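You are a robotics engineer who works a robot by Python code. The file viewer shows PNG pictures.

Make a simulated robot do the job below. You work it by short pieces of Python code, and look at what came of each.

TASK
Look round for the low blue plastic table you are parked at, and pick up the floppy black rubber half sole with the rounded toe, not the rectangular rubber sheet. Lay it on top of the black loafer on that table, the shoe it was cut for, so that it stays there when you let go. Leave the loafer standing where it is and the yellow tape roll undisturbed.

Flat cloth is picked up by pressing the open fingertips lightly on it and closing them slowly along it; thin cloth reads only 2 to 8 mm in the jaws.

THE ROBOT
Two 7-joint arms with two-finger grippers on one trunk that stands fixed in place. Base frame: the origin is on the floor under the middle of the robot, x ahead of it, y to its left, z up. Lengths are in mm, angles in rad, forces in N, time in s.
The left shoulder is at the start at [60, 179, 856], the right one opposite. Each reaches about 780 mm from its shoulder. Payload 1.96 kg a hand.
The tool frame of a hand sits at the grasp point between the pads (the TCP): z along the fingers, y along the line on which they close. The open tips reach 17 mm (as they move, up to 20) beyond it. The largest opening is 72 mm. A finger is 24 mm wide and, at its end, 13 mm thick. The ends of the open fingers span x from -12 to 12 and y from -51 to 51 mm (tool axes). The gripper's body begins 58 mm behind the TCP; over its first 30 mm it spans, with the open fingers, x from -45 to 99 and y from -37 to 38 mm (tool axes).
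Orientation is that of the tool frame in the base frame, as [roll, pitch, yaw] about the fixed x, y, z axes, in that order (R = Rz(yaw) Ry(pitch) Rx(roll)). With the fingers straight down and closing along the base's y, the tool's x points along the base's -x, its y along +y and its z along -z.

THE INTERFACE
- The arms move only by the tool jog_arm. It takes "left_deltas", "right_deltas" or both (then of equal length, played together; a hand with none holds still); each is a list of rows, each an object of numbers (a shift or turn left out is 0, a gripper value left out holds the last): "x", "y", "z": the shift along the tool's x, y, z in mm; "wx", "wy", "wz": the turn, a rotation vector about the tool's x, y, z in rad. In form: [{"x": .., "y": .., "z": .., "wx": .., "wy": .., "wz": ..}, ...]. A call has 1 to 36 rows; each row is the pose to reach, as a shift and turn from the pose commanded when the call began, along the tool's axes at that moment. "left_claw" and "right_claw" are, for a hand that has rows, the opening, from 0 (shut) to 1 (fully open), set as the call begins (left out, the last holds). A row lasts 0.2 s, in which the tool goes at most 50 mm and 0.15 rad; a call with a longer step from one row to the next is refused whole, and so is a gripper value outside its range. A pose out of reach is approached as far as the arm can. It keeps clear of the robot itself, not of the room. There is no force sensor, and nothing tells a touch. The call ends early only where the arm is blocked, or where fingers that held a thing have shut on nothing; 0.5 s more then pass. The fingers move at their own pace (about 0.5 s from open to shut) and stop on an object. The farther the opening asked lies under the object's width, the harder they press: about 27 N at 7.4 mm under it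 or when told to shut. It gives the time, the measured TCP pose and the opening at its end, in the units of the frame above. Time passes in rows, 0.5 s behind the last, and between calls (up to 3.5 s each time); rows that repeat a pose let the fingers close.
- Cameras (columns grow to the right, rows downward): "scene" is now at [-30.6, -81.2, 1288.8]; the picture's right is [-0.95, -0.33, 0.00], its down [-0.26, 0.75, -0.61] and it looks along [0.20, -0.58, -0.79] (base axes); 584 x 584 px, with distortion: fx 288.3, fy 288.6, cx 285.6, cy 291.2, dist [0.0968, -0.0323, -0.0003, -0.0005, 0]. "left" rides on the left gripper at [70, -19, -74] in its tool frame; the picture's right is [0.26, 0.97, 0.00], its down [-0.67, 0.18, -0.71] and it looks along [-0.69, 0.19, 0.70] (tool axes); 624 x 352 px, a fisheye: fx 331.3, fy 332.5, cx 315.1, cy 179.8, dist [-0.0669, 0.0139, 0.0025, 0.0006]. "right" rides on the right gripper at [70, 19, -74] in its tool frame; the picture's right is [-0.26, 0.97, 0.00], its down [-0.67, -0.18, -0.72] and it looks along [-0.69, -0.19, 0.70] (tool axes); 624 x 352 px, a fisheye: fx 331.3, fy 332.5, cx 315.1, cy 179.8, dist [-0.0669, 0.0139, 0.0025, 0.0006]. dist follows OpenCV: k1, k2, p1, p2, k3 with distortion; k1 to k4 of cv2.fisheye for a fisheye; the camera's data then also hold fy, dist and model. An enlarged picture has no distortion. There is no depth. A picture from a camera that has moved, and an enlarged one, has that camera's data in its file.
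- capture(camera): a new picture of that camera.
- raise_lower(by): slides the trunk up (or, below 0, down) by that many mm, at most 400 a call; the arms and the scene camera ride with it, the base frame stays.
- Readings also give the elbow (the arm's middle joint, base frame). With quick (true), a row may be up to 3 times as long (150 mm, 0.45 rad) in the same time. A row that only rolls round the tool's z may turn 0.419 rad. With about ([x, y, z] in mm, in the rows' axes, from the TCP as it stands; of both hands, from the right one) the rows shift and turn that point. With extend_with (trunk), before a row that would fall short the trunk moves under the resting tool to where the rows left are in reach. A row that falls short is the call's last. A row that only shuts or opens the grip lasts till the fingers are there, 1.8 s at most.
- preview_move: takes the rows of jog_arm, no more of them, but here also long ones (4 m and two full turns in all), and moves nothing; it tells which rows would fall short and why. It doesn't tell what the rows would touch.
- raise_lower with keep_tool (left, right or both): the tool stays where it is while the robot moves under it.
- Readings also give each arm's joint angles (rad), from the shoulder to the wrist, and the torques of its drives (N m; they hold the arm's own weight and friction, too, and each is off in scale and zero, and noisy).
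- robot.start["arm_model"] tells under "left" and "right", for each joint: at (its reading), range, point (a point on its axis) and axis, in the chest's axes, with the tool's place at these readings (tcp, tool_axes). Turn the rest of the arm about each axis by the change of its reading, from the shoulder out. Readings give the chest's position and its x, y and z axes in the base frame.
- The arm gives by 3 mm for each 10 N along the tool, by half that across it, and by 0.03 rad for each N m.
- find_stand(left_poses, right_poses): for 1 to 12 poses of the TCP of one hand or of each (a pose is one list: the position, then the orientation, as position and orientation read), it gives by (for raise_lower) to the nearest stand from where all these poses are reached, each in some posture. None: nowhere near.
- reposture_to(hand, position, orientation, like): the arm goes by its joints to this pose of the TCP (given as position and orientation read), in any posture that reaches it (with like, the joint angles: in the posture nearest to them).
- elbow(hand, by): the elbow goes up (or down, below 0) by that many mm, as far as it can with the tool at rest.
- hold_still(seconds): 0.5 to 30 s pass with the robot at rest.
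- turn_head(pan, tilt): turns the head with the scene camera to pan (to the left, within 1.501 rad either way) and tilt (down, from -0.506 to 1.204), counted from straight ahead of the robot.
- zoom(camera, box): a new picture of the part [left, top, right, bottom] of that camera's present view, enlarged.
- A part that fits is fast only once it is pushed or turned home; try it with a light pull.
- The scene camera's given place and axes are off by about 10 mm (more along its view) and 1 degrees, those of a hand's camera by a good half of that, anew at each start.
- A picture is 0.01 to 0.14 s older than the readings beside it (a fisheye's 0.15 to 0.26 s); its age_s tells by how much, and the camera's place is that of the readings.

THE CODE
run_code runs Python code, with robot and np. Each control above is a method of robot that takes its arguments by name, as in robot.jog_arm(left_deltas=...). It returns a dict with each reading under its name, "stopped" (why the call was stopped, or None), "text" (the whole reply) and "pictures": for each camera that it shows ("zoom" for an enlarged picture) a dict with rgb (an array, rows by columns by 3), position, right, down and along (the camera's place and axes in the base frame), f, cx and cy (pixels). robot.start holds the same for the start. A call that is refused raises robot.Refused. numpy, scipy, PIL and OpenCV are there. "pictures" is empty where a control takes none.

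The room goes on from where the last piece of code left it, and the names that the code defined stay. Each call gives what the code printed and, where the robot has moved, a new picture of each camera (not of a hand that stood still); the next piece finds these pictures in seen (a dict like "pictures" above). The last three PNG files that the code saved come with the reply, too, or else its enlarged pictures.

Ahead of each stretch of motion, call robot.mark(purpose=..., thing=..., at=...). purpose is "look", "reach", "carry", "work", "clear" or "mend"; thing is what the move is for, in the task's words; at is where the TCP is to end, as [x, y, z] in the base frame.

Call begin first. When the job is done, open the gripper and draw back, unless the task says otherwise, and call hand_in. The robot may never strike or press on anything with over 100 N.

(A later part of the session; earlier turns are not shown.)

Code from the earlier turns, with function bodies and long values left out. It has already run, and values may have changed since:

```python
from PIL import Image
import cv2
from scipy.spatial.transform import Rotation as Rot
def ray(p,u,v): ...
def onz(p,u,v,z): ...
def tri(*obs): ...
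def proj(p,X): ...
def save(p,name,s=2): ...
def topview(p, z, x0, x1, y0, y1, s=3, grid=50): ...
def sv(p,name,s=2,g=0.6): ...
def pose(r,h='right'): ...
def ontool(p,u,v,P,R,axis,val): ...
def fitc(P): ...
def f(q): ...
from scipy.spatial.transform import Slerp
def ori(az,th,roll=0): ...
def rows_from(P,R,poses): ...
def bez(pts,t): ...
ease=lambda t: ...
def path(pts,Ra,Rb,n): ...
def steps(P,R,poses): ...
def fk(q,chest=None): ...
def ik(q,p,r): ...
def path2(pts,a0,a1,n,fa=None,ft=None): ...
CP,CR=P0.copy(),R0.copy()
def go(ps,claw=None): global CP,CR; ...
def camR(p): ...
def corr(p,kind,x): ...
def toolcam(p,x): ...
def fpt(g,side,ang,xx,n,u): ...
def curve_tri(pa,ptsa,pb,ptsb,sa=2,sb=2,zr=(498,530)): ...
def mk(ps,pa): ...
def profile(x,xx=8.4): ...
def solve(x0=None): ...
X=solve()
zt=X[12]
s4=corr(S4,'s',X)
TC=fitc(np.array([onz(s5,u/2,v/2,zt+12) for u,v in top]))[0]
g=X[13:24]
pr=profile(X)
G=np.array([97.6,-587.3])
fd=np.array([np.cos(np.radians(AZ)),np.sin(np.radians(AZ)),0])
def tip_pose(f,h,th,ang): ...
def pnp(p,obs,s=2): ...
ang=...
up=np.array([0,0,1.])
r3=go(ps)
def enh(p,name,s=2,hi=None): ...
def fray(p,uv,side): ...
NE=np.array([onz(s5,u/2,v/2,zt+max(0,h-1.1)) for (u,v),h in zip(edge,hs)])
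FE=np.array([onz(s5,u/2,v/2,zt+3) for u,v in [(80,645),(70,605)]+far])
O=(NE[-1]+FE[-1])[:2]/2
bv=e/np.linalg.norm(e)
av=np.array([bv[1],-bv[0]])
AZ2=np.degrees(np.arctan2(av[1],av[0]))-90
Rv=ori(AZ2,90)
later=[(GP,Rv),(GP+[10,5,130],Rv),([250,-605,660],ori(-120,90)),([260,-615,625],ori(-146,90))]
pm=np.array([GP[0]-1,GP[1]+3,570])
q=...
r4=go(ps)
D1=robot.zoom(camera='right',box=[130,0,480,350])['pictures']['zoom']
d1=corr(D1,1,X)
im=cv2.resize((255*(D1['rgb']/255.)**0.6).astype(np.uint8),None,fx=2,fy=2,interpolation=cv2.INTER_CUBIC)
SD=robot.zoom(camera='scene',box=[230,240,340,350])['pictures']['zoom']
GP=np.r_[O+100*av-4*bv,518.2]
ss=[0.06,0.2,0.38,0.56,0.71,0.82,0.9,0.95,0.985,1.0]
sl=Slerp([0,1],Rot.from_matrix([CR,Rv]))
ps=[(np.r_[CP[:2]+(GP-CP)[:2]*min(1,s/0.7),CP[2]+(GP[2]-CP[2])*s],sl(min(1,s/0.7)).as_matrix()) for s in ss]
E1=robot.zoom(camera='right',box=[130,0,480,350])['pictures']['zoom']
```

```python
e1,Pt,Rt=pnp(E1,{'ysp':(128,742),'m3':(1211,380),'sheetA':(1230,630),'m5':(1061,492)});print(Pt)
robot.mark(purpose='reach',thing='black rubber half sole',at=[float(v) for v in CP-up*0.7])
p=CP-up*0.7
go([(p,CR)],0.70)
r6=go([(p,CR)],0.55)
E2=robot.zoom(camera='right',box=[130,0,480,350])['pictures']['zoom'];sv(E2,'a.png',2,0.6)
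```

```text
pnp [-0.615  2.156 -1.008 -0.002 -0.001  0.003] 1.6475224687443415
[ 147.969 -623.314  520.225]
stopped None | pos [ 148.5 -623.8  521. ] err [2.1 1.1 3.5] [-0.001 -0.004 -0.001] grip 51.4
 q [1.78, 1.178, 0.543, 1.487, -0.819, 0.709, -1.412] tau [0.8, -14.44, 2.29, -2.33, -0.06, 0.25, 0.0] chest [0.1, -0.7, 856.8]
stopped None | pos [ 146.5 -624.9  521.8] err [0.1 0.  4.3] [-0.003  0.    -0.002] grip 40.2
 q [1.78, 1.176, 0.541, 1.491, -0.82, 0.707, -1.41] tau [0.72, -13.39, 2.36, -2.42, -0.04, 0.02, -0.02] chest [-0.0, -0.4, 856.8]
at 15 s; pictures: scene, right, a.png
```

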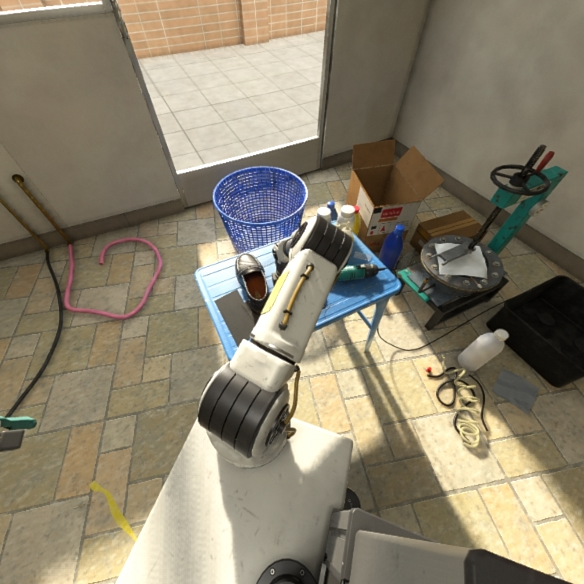

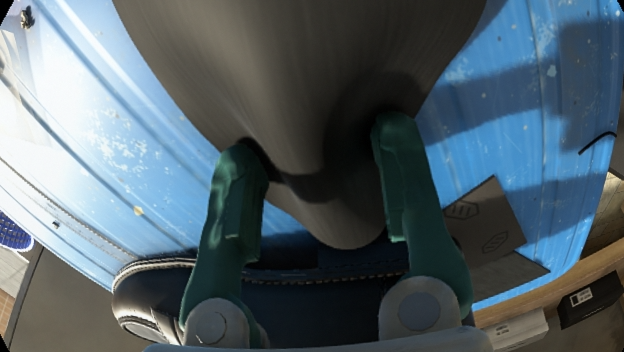

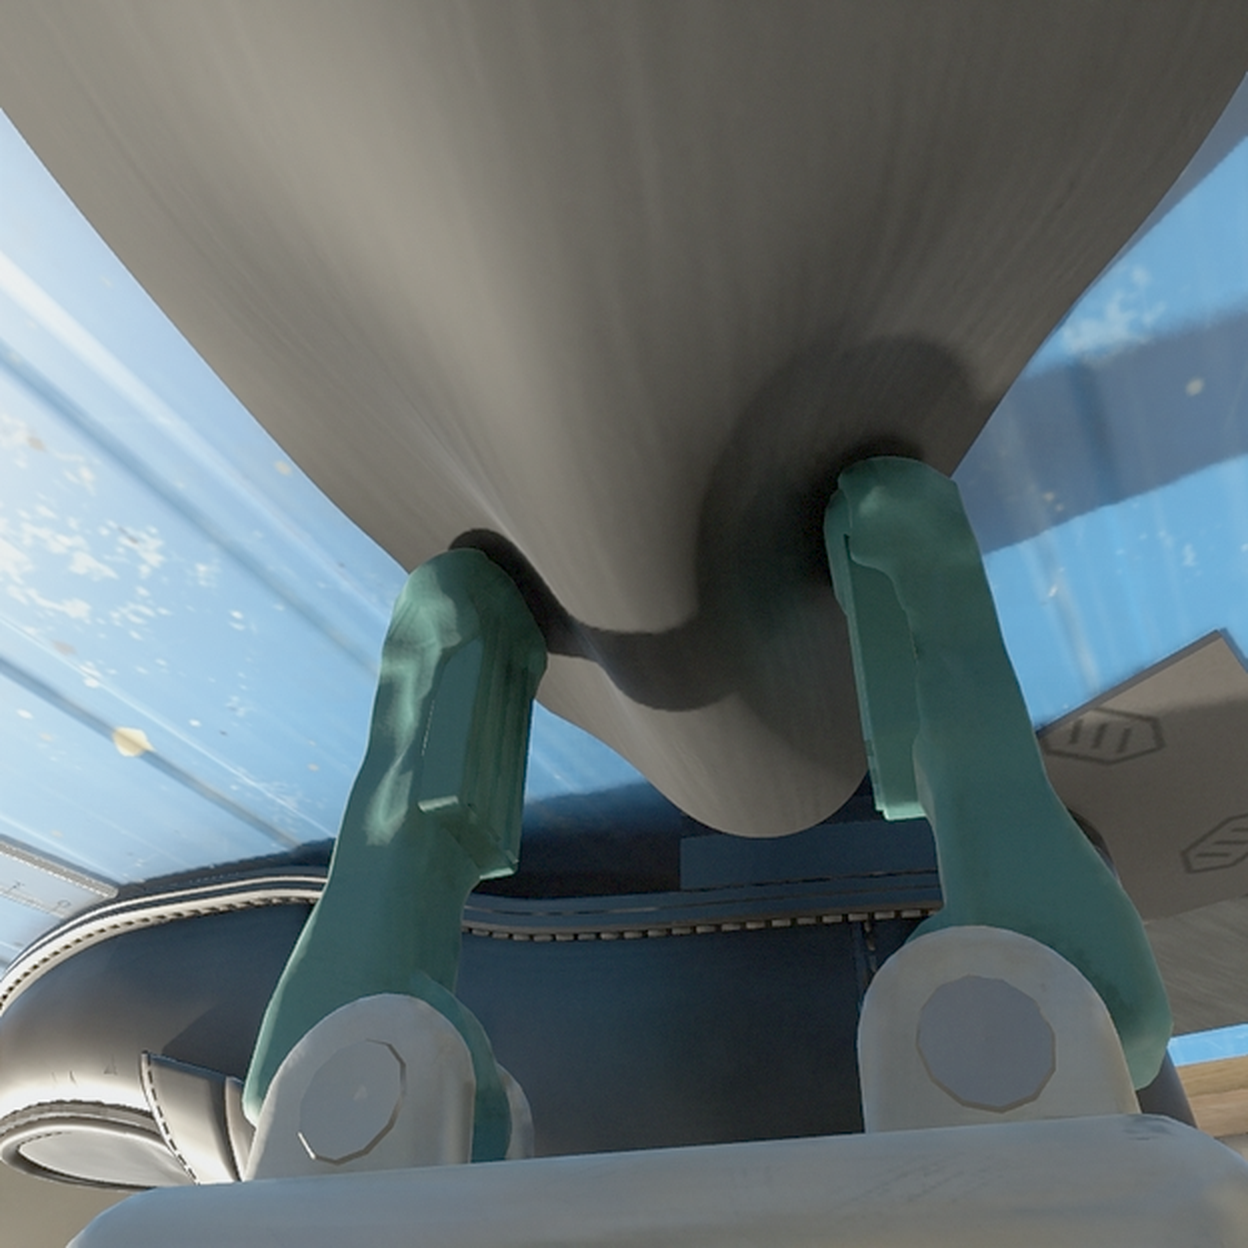

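```python
go([(CP,CR)],0.38)
go([(CP,CR)],0.22)
r7=go([(CP,CR),(CP,CR)],0.0)
E3=robot.zoom(camera='right',box=[130,0,480,350])['pictures']['zoom'];sv(E3,'a.png',2,0.6)
E4=robot.zoom(camera='right',box=[340,0,624,160])['pictures']['zoom'];sv(E4,'b.png',1.5,0.6)
```

```text
stopped None | pos [ 148.  -627.2  522.6] err [ 1.6 -2.3  5.1] [-0.002 -0.001 -0.002] grip 26.7
 q [1.782, 1.178, 0.543, 1.489, -0.819, 0.709, -1.414] tau [0.52, -12.6, 2.31, -2.25, 0.01, -0.15, -0.01] chest [-0.1, -0.4, 856.8]
stopped None | pos [ 147.9 -626.7  522.2] err [ 1.5 -1.8  4.7] [-0.006  0.002  0.   ] grip 16.6
 q [1.777, 1.173, 0.538, 1.492, -0.822, 0.705, -1.405] tau [0.0, -13.85, 2.87, -2.16, 0.13, 0.01, 0.03] chest [-0.0, -0.7, 856.7]
stopped None | pos [ 147.2 -624.2  520.6] err [0.8 0.7 3.1] [-0.005  0.     0.   ] grip 3.5
 q [1.777, 1.176, 0.538, 1.491, -0.82, 0.703, -1.407] tau [0.08, -14.28, 2.97, -2.66, 0.01, -0.15, 0.02] chest [-0.0, -0.6, 856.8]
at 18 s; pictures: scene, right, a.png, b.png
```

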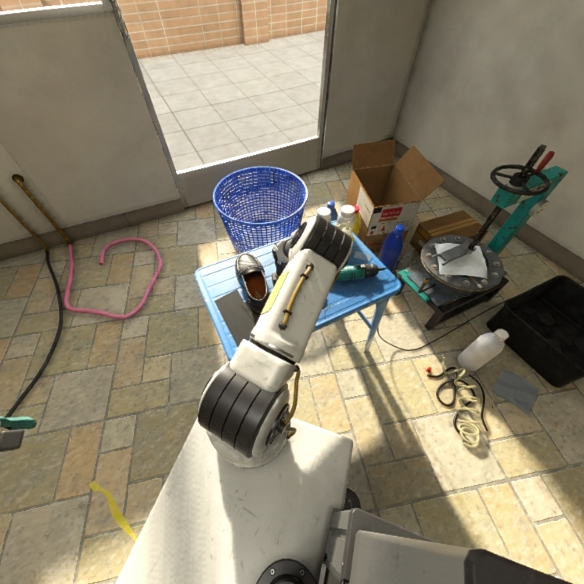

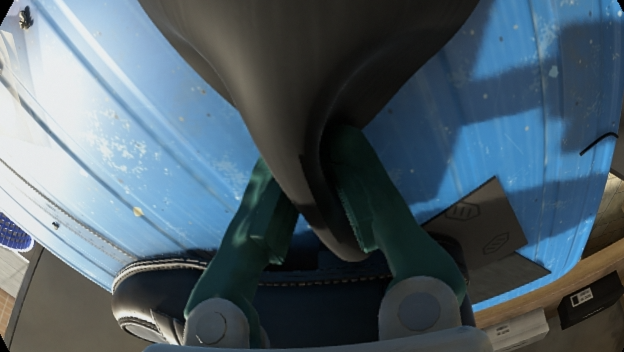

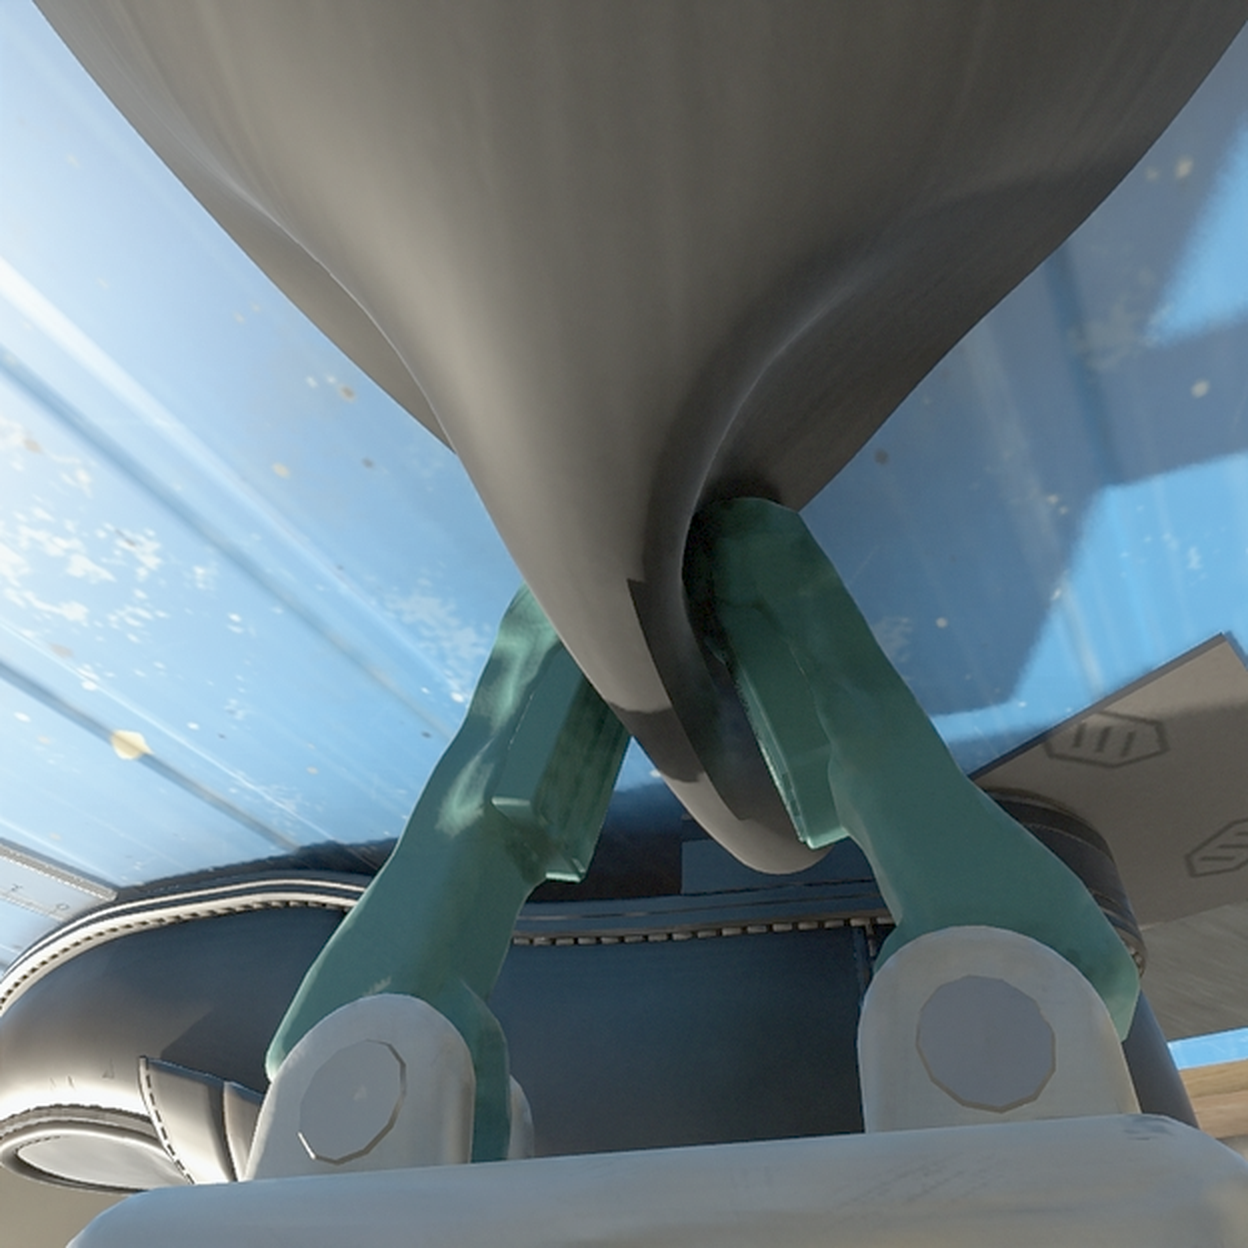

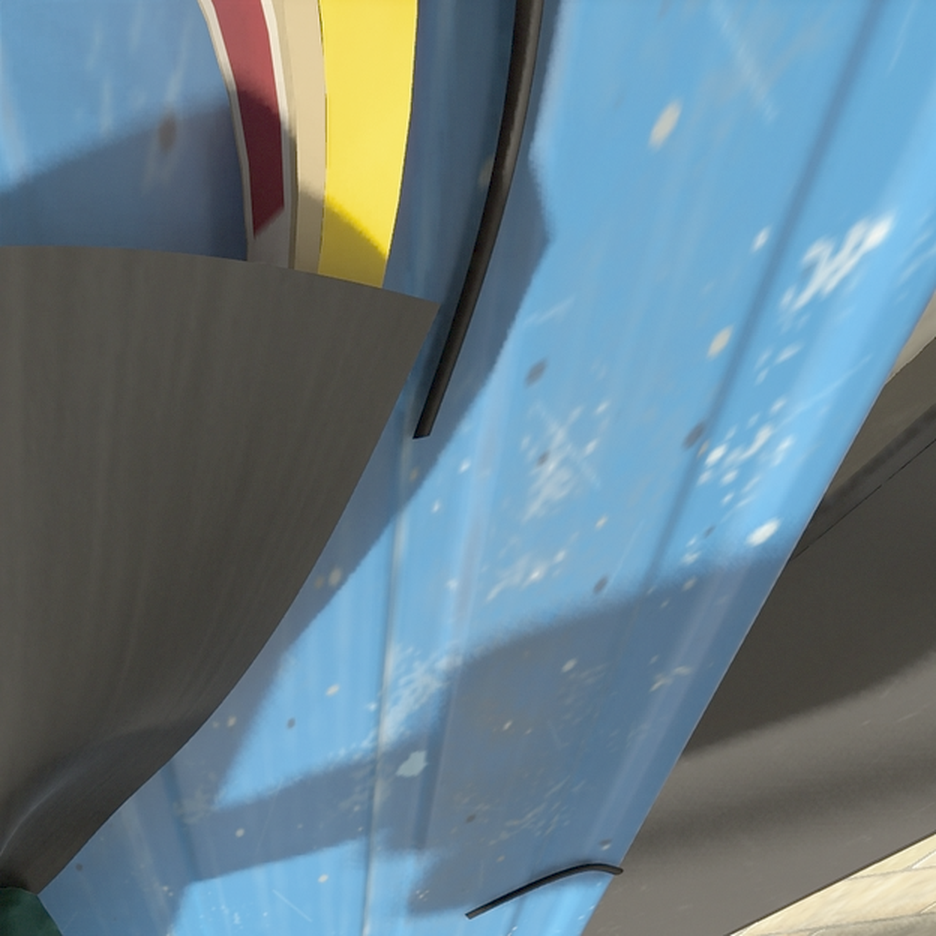

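```python
e4=corr(E4,1,X);print('tape outer',[round(float(np.linalg.norm(onz(e4,u/1.5,v/1.5,zt+12)[:2]-TC[:2])),1) for u,v in [(417,2),(410,130),(385,283)]],TC)
pl=np.r_[CP[:2],645.]
robot.mark(purpose='carry',thing='black rubber half sole',at=[258,-612,615])
ss=[0.02,0.06,0.13,0.23,0.36,0.51,0.66,0.79,0.9,0.97,1]
r8=go([(CP+(pl-CP)*s,CR) for s in ss])
H1=robot.zoom(camera='right',box=[130,0,480,350])['pictures']['zoom'];sv(H1,'a.png',1.5,0.6)
H2=robot.zoom(camera='right',box=[0,0,624,120])['pictures']['zoom'];sv(H2,'b.png',2,0.6)
SH=robot.zoom(camera='scene',box=[230,230,350,350])['pictures']['zoom'];sv(SH,'c.png',1.5,0.8)
print(H2['f'],H2['cx'],H2['cy'])
```

```text
tape outer [42.5, 42.4, 42.1] [  66.786 -645.162   45.848]
stopped None | pos [ 145.2 -624.3  646.7] err [-1.2  0.6  1.7] [-0.001 -0.002 -0.002] grip 3.2
 q [1.792, 0.817, 0.545, 1.62, -0.525, 0.85, -1.573] tau [0.22, -16.02, 3.51, -5.14, -0.05, -0.04, 0.0] chest [0.0, -0.7, 855.8]
145.5 311.8 311.8
at 21 s; pictures: scene, right, a.png, b.png, c.png
```

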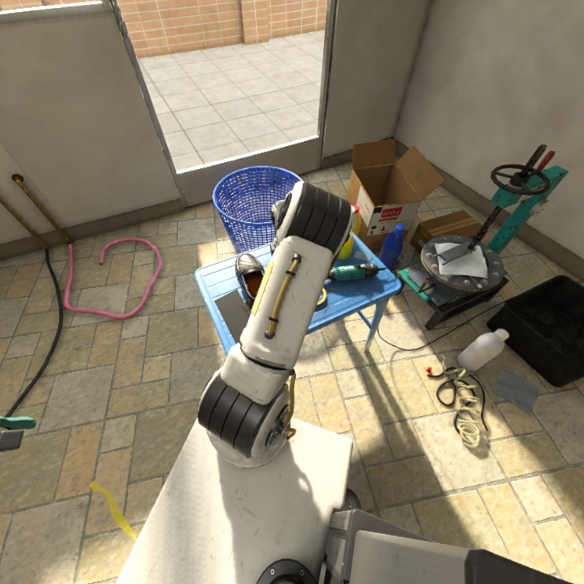

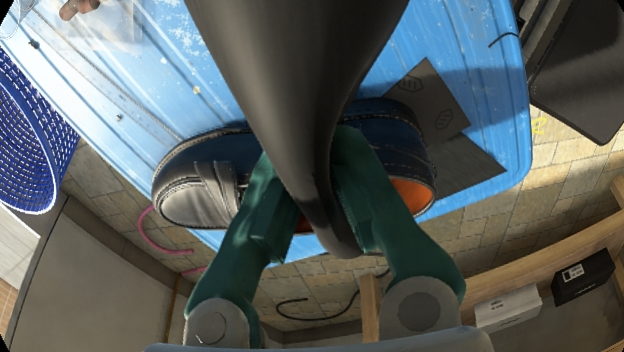

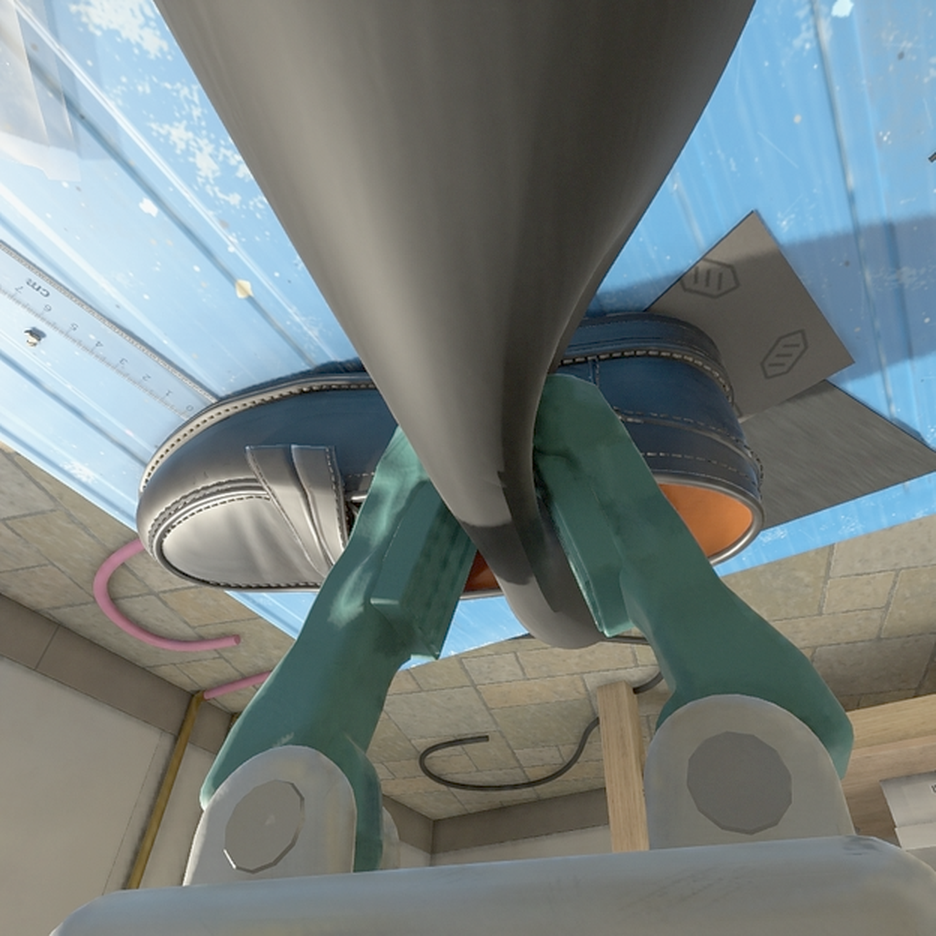

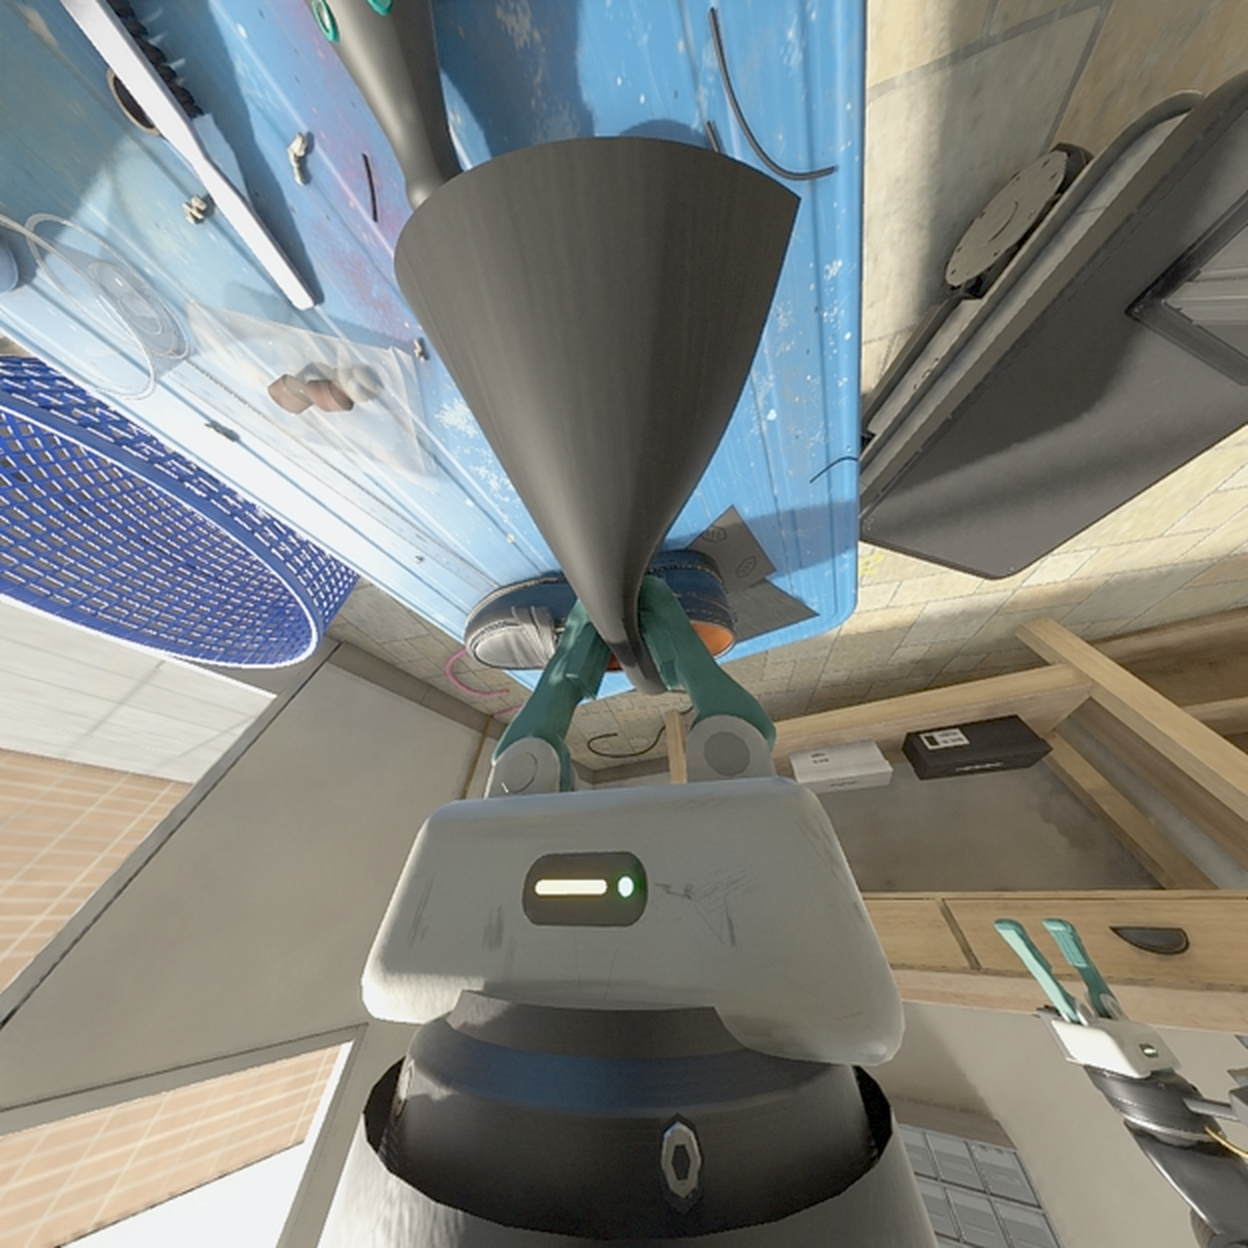

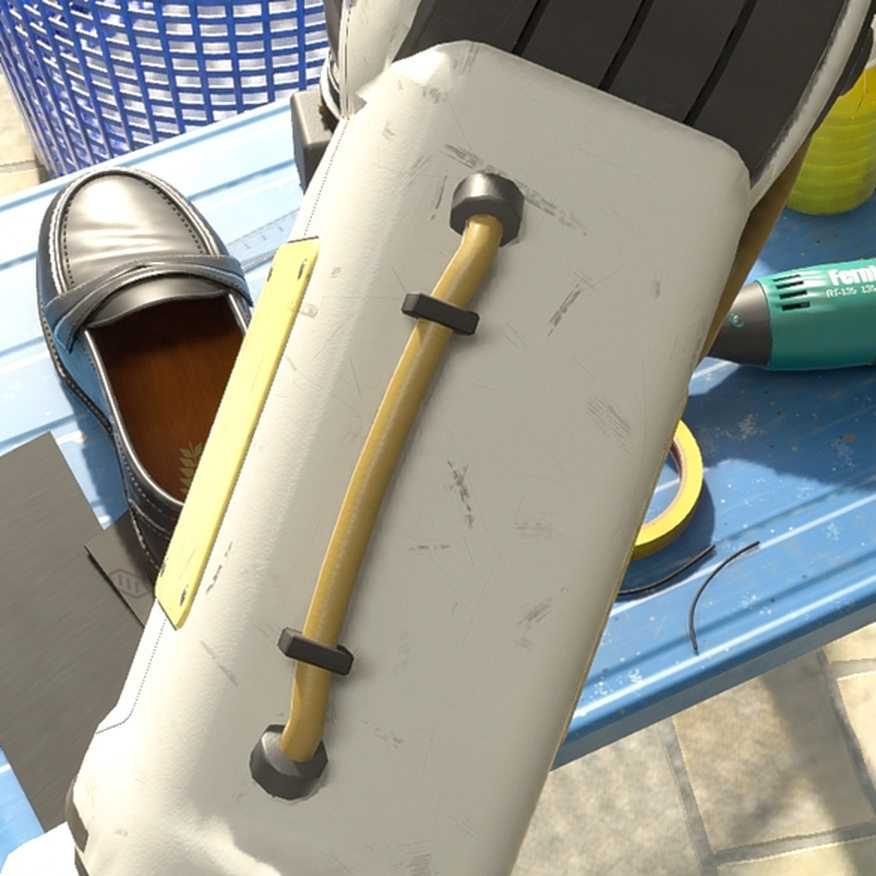

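```python
tc=toolcam(H2,X)
def sph(uv,c,rad):
    o,d=ray(tc,uv[0]/2,uv[1]/2);c=np.array(c,float);b=(c-o)@d;D=b*b-((c-o)@(c-o)-rad**2)
    return [(o+d*(b+s*np.sqrt(max(D,0)))).round(0) for s in(-1,1)]
for rad in (103,106,109):print('corner',rad,sph((801,199),(0,1,12),rad))
for rad in (97,100,103):print('crest',rad,sph((570,140),(0,0,-10),rad))
for rad in (98,102,106):print('left',rad,sph((395,255),(0,-1,12),rad))
sh_=corr(SH,'s',X)
print('tape',[round(float(np.linalg.norm(onz(sh_,u/1.5,v/1.5,zt+12)[:2]-TC[:2])),1) for u,v in [(682,420),(697,445),(703,475),(698,502),(680,527),(655,541),(640,545)]])
h1=corr(H1,1,X)
print('strapR',tri((s4,718/2,383/2),(h1,335/1.5,447/1.5)))
print('tongue',curve_tri(d1,[(555,1083),(575,1088),(595,1075),(600,1050)],s4,[(445,418),(480,408),(520,393),(560,378),(600,369),(640,366),(678,362)],zr=(555,610)).round(0))
ap=curve_tri(s4,[(408,300),(410,240),(435,185),(487,165),(545,185),(600,240),(635,285)],h1,[(262,497),(220,499),(185,510),(165,532),(162,555),(178,574),(220,583),(270,586),(320,586)],sb=1.5,zr=(530,580));print(ap.round(0))
Image.fromarray(topview(s4,576,140,380,-760,-480,4,20)).save('a.png')
```

```text
corner 103 [array([ 79.,  32., -46.]), array([84., 59., 25.])]
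corner 106 [array([ 79.,  29., -53.]), array([85., 61., 32.])]
corner 109 [array([ 78.,  27., -59.]), array([85., 64., 38.])]
crest 97 [array([ 81.,  20., -59.]), array([95., 18., -3.])]
crest 100 [array([ 79.,  20., -68.]), array([97., 18.,  5.])]
crest 103 [array([ 77.,  20., -75.]), array([99., 17., 12.])]
left 98 [array([ 87.,   2., -34.]), array([ 97., -18.,  10.])]
left 102 [array([ 84.,   7., -45.]), array([ 99., -23.,  22.])]
left 106 [array([ 82.,  11., -54.]), array([101., -27.,  31.])]
tape [49.2, 47.8, 47.0, 46.9, 46.4, 44.9, 43.8]
strapR (array([ 238.16 , -661.458,  548.895]), [0.8592044033804758, 0.8592044033807267])
tongue [[ 258. -622.  588.]
 [ 267. -617.  586.]
 [ 280. -612.  579.]
 [ 295. -611.  569.]]
[[ 335. -666.  544.]
 [ 345. -691.  541.]
 [ 347. -713.  540.]
 [ 331. -717.  551.]
 [ 303. -698.  570.]
 [ 293. -709.  539.]
 [ 273. -687.  549.]]
at 21 s; pictures: a.png
```

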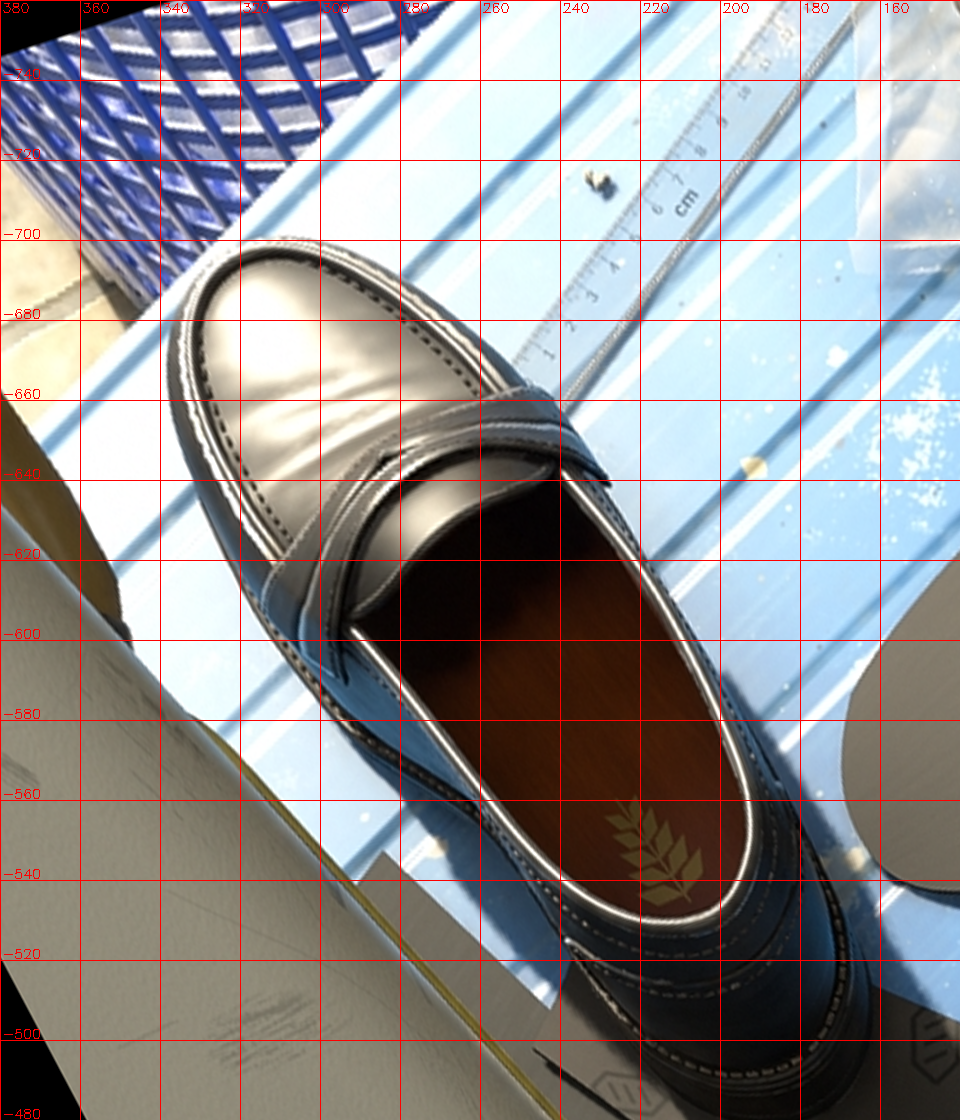

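```python
Rp=ori(-137,90);pp=np.array([271,-632,630.])
ps=path2([CP,[200,-626,668],[274,-632,682],pp],(AZ2,90,0),(-137,90,0),18,fa=lambda s:np.sin(min(1,s/0.9)*np.pi/2)*0.3+0.7*min(1,s/0.9))
print(steps(CP,CR,ps));print([p.round(0).tolist() for p,_ in ps])
pv=robot.preview_move(right_deltas=rows_from(CP,CR,ps));print(pv['text'])
if 'every row' in pv['text'] and steps(CP,CR,ps)[1]<0.15:
    robot.mark(purpose='carry',thing='black rubber half sole',at=[271,-632,607])
    r9=go(ps)
    J2=robot.zoom(camera='right',box=[40,0,584,120])['pictures']['zoom'];sv(J2,'b.png',2,0.6)
    SJ=robot.zoom(camera='scene',box=[205,225,345,365])['pictures']['zoom'];sv(SJ,'c.png',2,0.7)
```

```text
(np.float64(12.040268713650274), 0.11590204948280756)
[[151.0, -625.0, 647.0], [156.0, -625.0, 649.0], [164.0, -625.0, 652.0], [173.0, -626.0, 655.0], [184.0, -626.0, 658.0], [195.0, -627.0, 661.0], [207.0, -627.0, 664.0], [219.0, -628.0, 665.0], [230.0, -629.0, 666.0], [240.0, -630.0, 665.0], [249.0, -630.0, 663.0], [257.0, -631.0, 660.0], [263.0, -631.0, 655.0], [267.0, -632.0, 650.0], [269.0, -632.0, 644.0], [271.0, -632.0, 639.0], [271.0, -632.0, 634.0], [271.0, -632.0, 630.0]]
every row is in reach
stopped None | pos [ 272.2 -632.6  629.7] err [ 1.2 -0.6 -0.3] [-0.002 -0.007  0.004] grip 3.2
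 q [1.295, 0.932, 0.241, 1.344, -0.243, 0.89, -0.18] tau [1.0, -18.9, 1.76, -5.12, 0.08, -0.06, 0.03] chest [0.4, -0.8, 855.8]
at 25 s; pictures: scene, right, b.png, c.png
```

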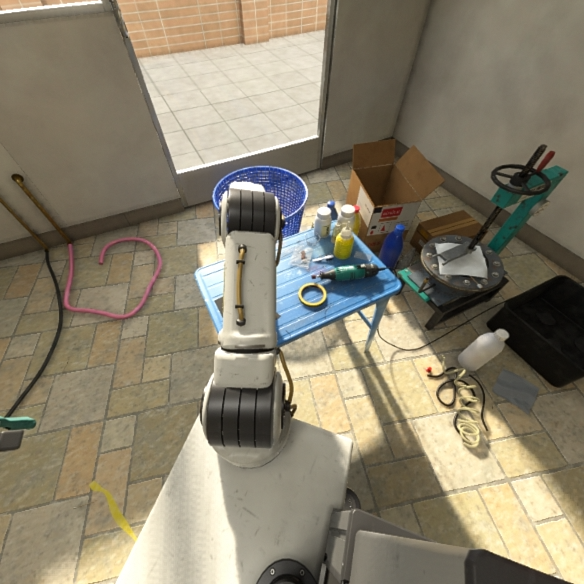

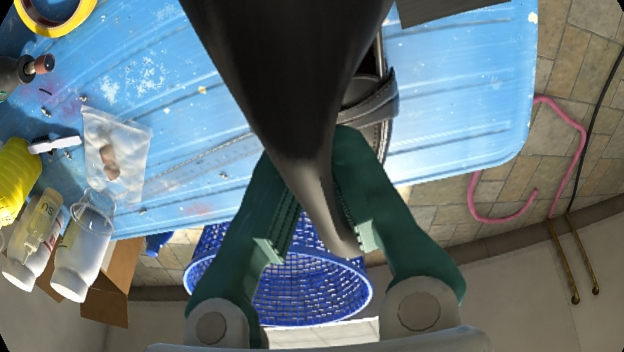

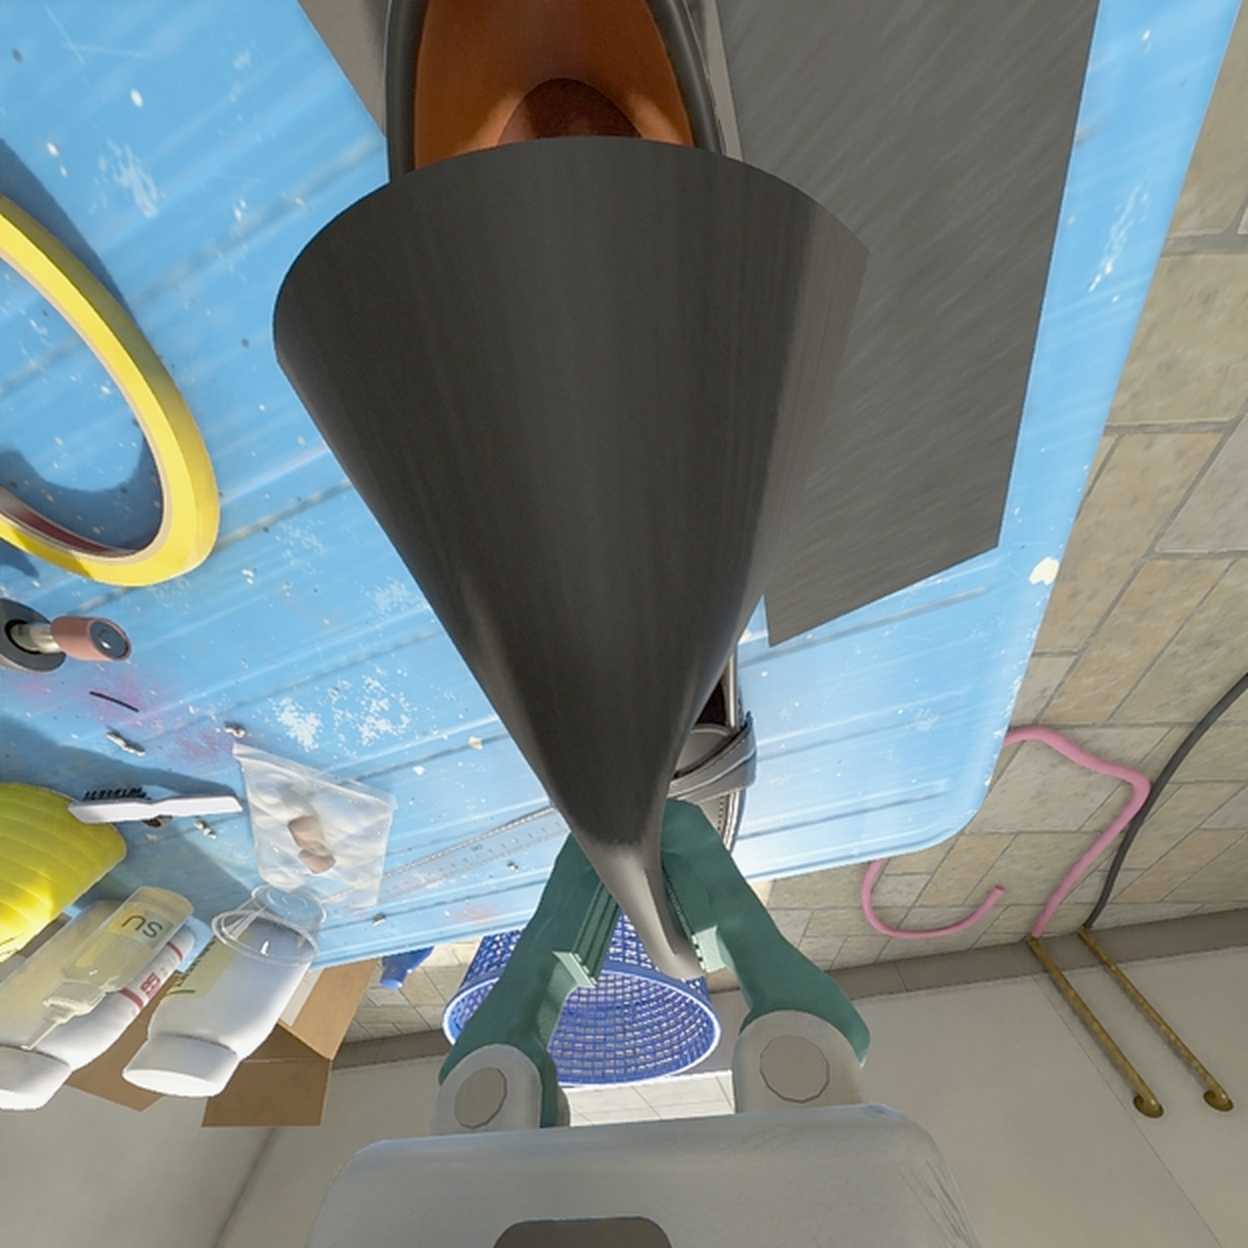

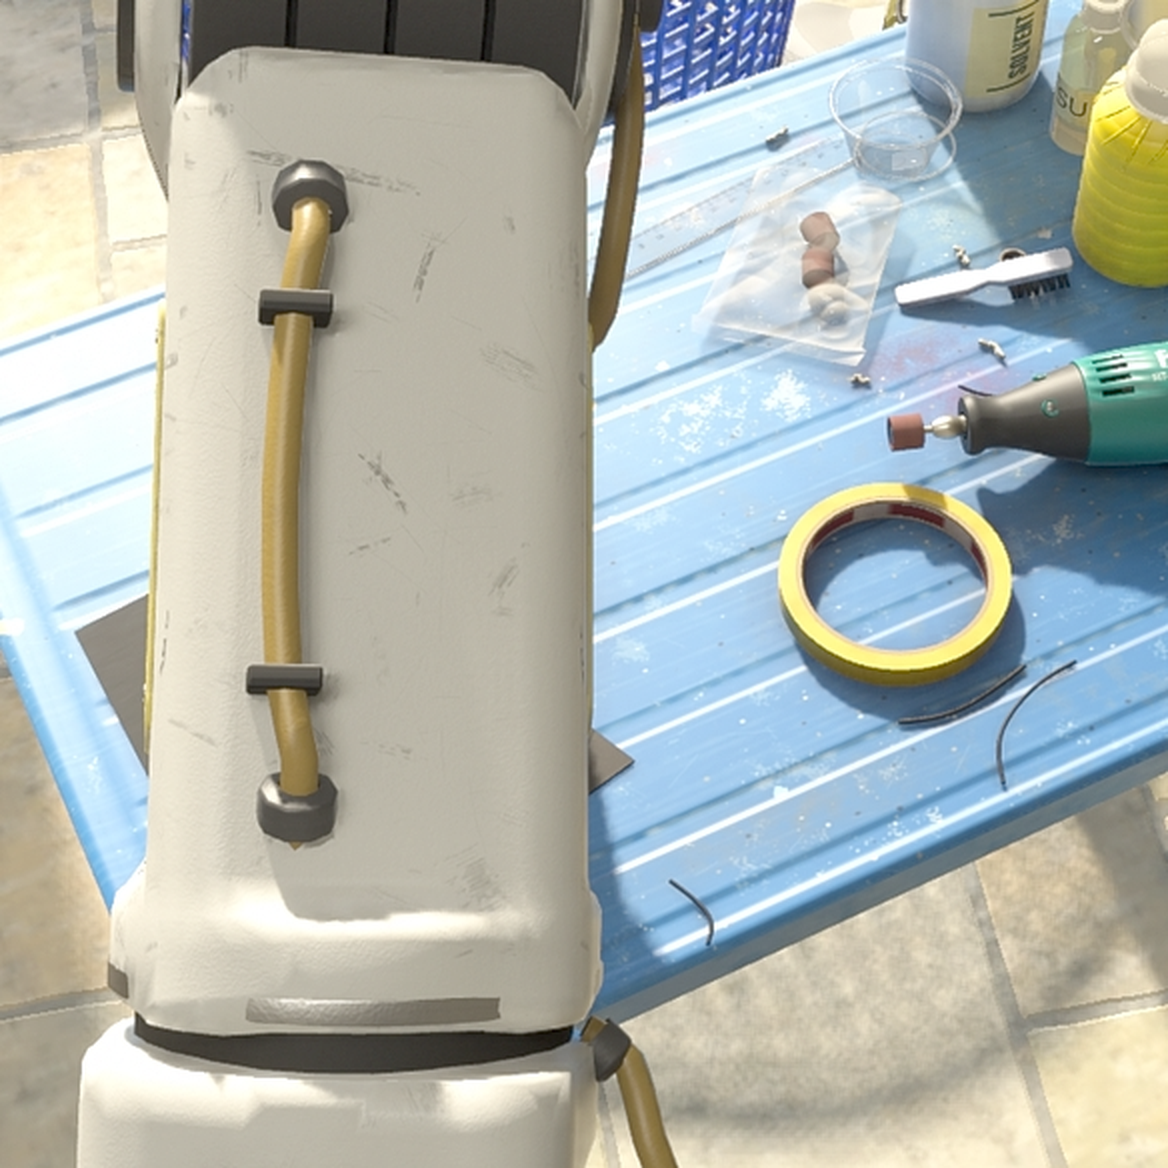

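```python
j2=corr(J2,1,X);P9,R9=pose(r9)
for uv,z in [((400,175),581),((708,150),575),((731,727),566)]:
    w=onz(j2,uv[0]/2,uv[1]/2,z);print(w.round(0),(R9.T@(w-P9)).round(0))
pd_=np.array([270.5,-632,609.])
go([(CP+(pd_-CP)*s,CR) for s in (0.12,0.36,0.64,0.87,1)])
robot.mark(purpose='clear',thing='black rubber half sole',at=[270.5,-632,606])
go([(pd_-up*1,CR)],0.2)
r10=go([(pd_-up*3,CR)],0.42)
K2=robot.zoom(camera='right',box=[40,0,584,120])['pictures']['zoom'];sv(K2,'b.png',2,0.6)
```

```text
[ 191. -556.  581.] [112.  -7.  48.]
[ 232. -531.  575.] [102.  40.  54.]
[ 298. -613.  566.] [-3. 32. 64.]
stopped None | pos [ 269.8 -631.5  610.8] err [-0.7  0.5  1.8] [-0.001 -0.005  0.006] grip 3.2
 q [1.292, 0.974, 0.23, 1.337, -0.246, 0.853, -0.182] tau [0.58, -17.0, 1.07, -4.61, 0.03, -0.05, 0.11] chest [0.3, -0.4, 855.9]
stopped None | pos [ 270.1 -633.8  608.8] err [-0.4 -1.8  0.8] [ 0.001 -0.004  0.005] grip 14.5
 q [1.29, 0.983, 0.229, 1.328, -0.246, 0.857, -0.18] tau [0.53, -18.77, 1.38, -4.9, -0.02, -0.04, 0.03] chest [0.4, -0.8, 855.7]
stopped None | pos [ 270.2 -632.4  604.9] err [-0.3 -0.4 -1.1] [ 0.003 -0.003  0.005] grip 30.6
 q [1.288, 0.986, 0.227, 1.328, -0.246, 0.852, -0.178] tau [0.54, -18.88, 1.77, -5.27, 0.02, 0.08, 0.01] chest [0.4, -0.8, 855.8]
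at 28 s; pictures: scene, right, b.png
```

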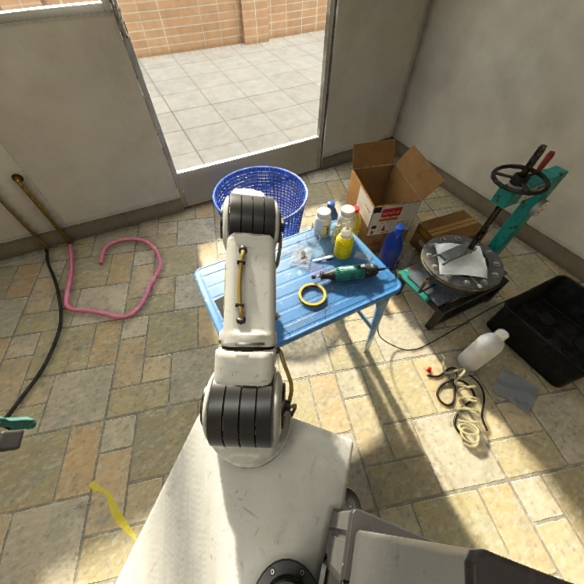

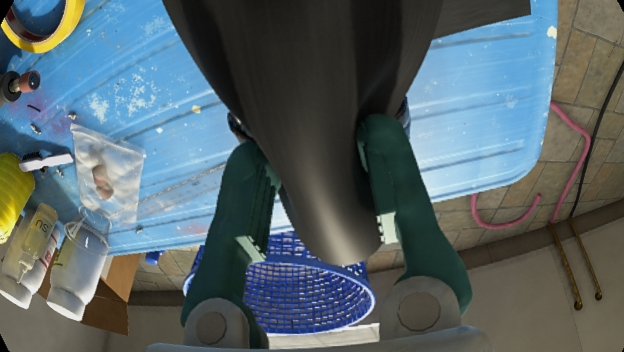

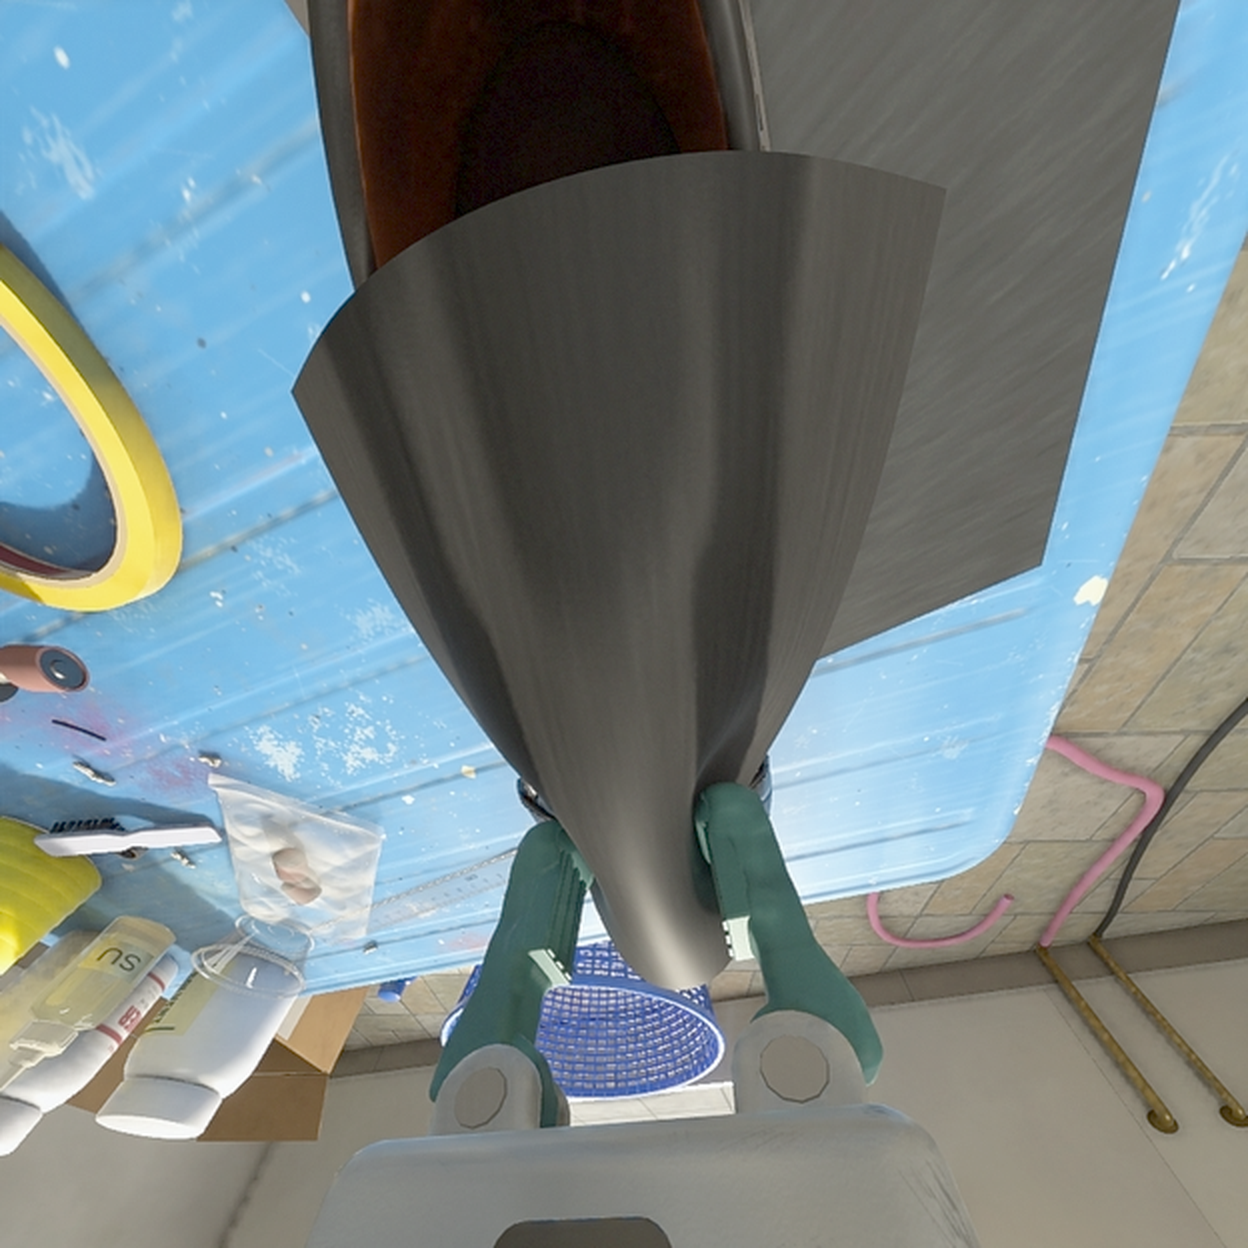

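```python
go([(CP,CR)],0.68)
r11=go([(CP,CR)],1.0)
K3=robot.zoom(camera='right',box=[40,0,584,120])['pictures']['zoom'];sv(K3,'b.png',2,0.6)
```

```text
stopped None | pos [ 269.8 -634.2  606.7] err [-0.7 -2.2  0.7] [ 0.005 -0.001  0.001] grip 48.6
 q [1.288, 0.988, 0.225, 1.323, -0.246, 0.857, -0.18] tau [0.42, -19.36, 1.78, -5.37, 0.02, 0.05, -0.03] chest [0.4, -0.8, 855.8]
stopped None | pos [ 270.1 -633.9  606.3] err [-0.4 -1.9  0.3] [0.004 0.    0.001] grip 72.0
 q [1.286, 0.99, 0.225, 1.321, -0.246, 0.859, -0.178] tau [0.41, -19.33, 1.61, -5.4, 0.05, 0.01, 0.01] chest [0.4, -0.8, 855.8]
at 30 s; pictures: scene, right, b.png
```

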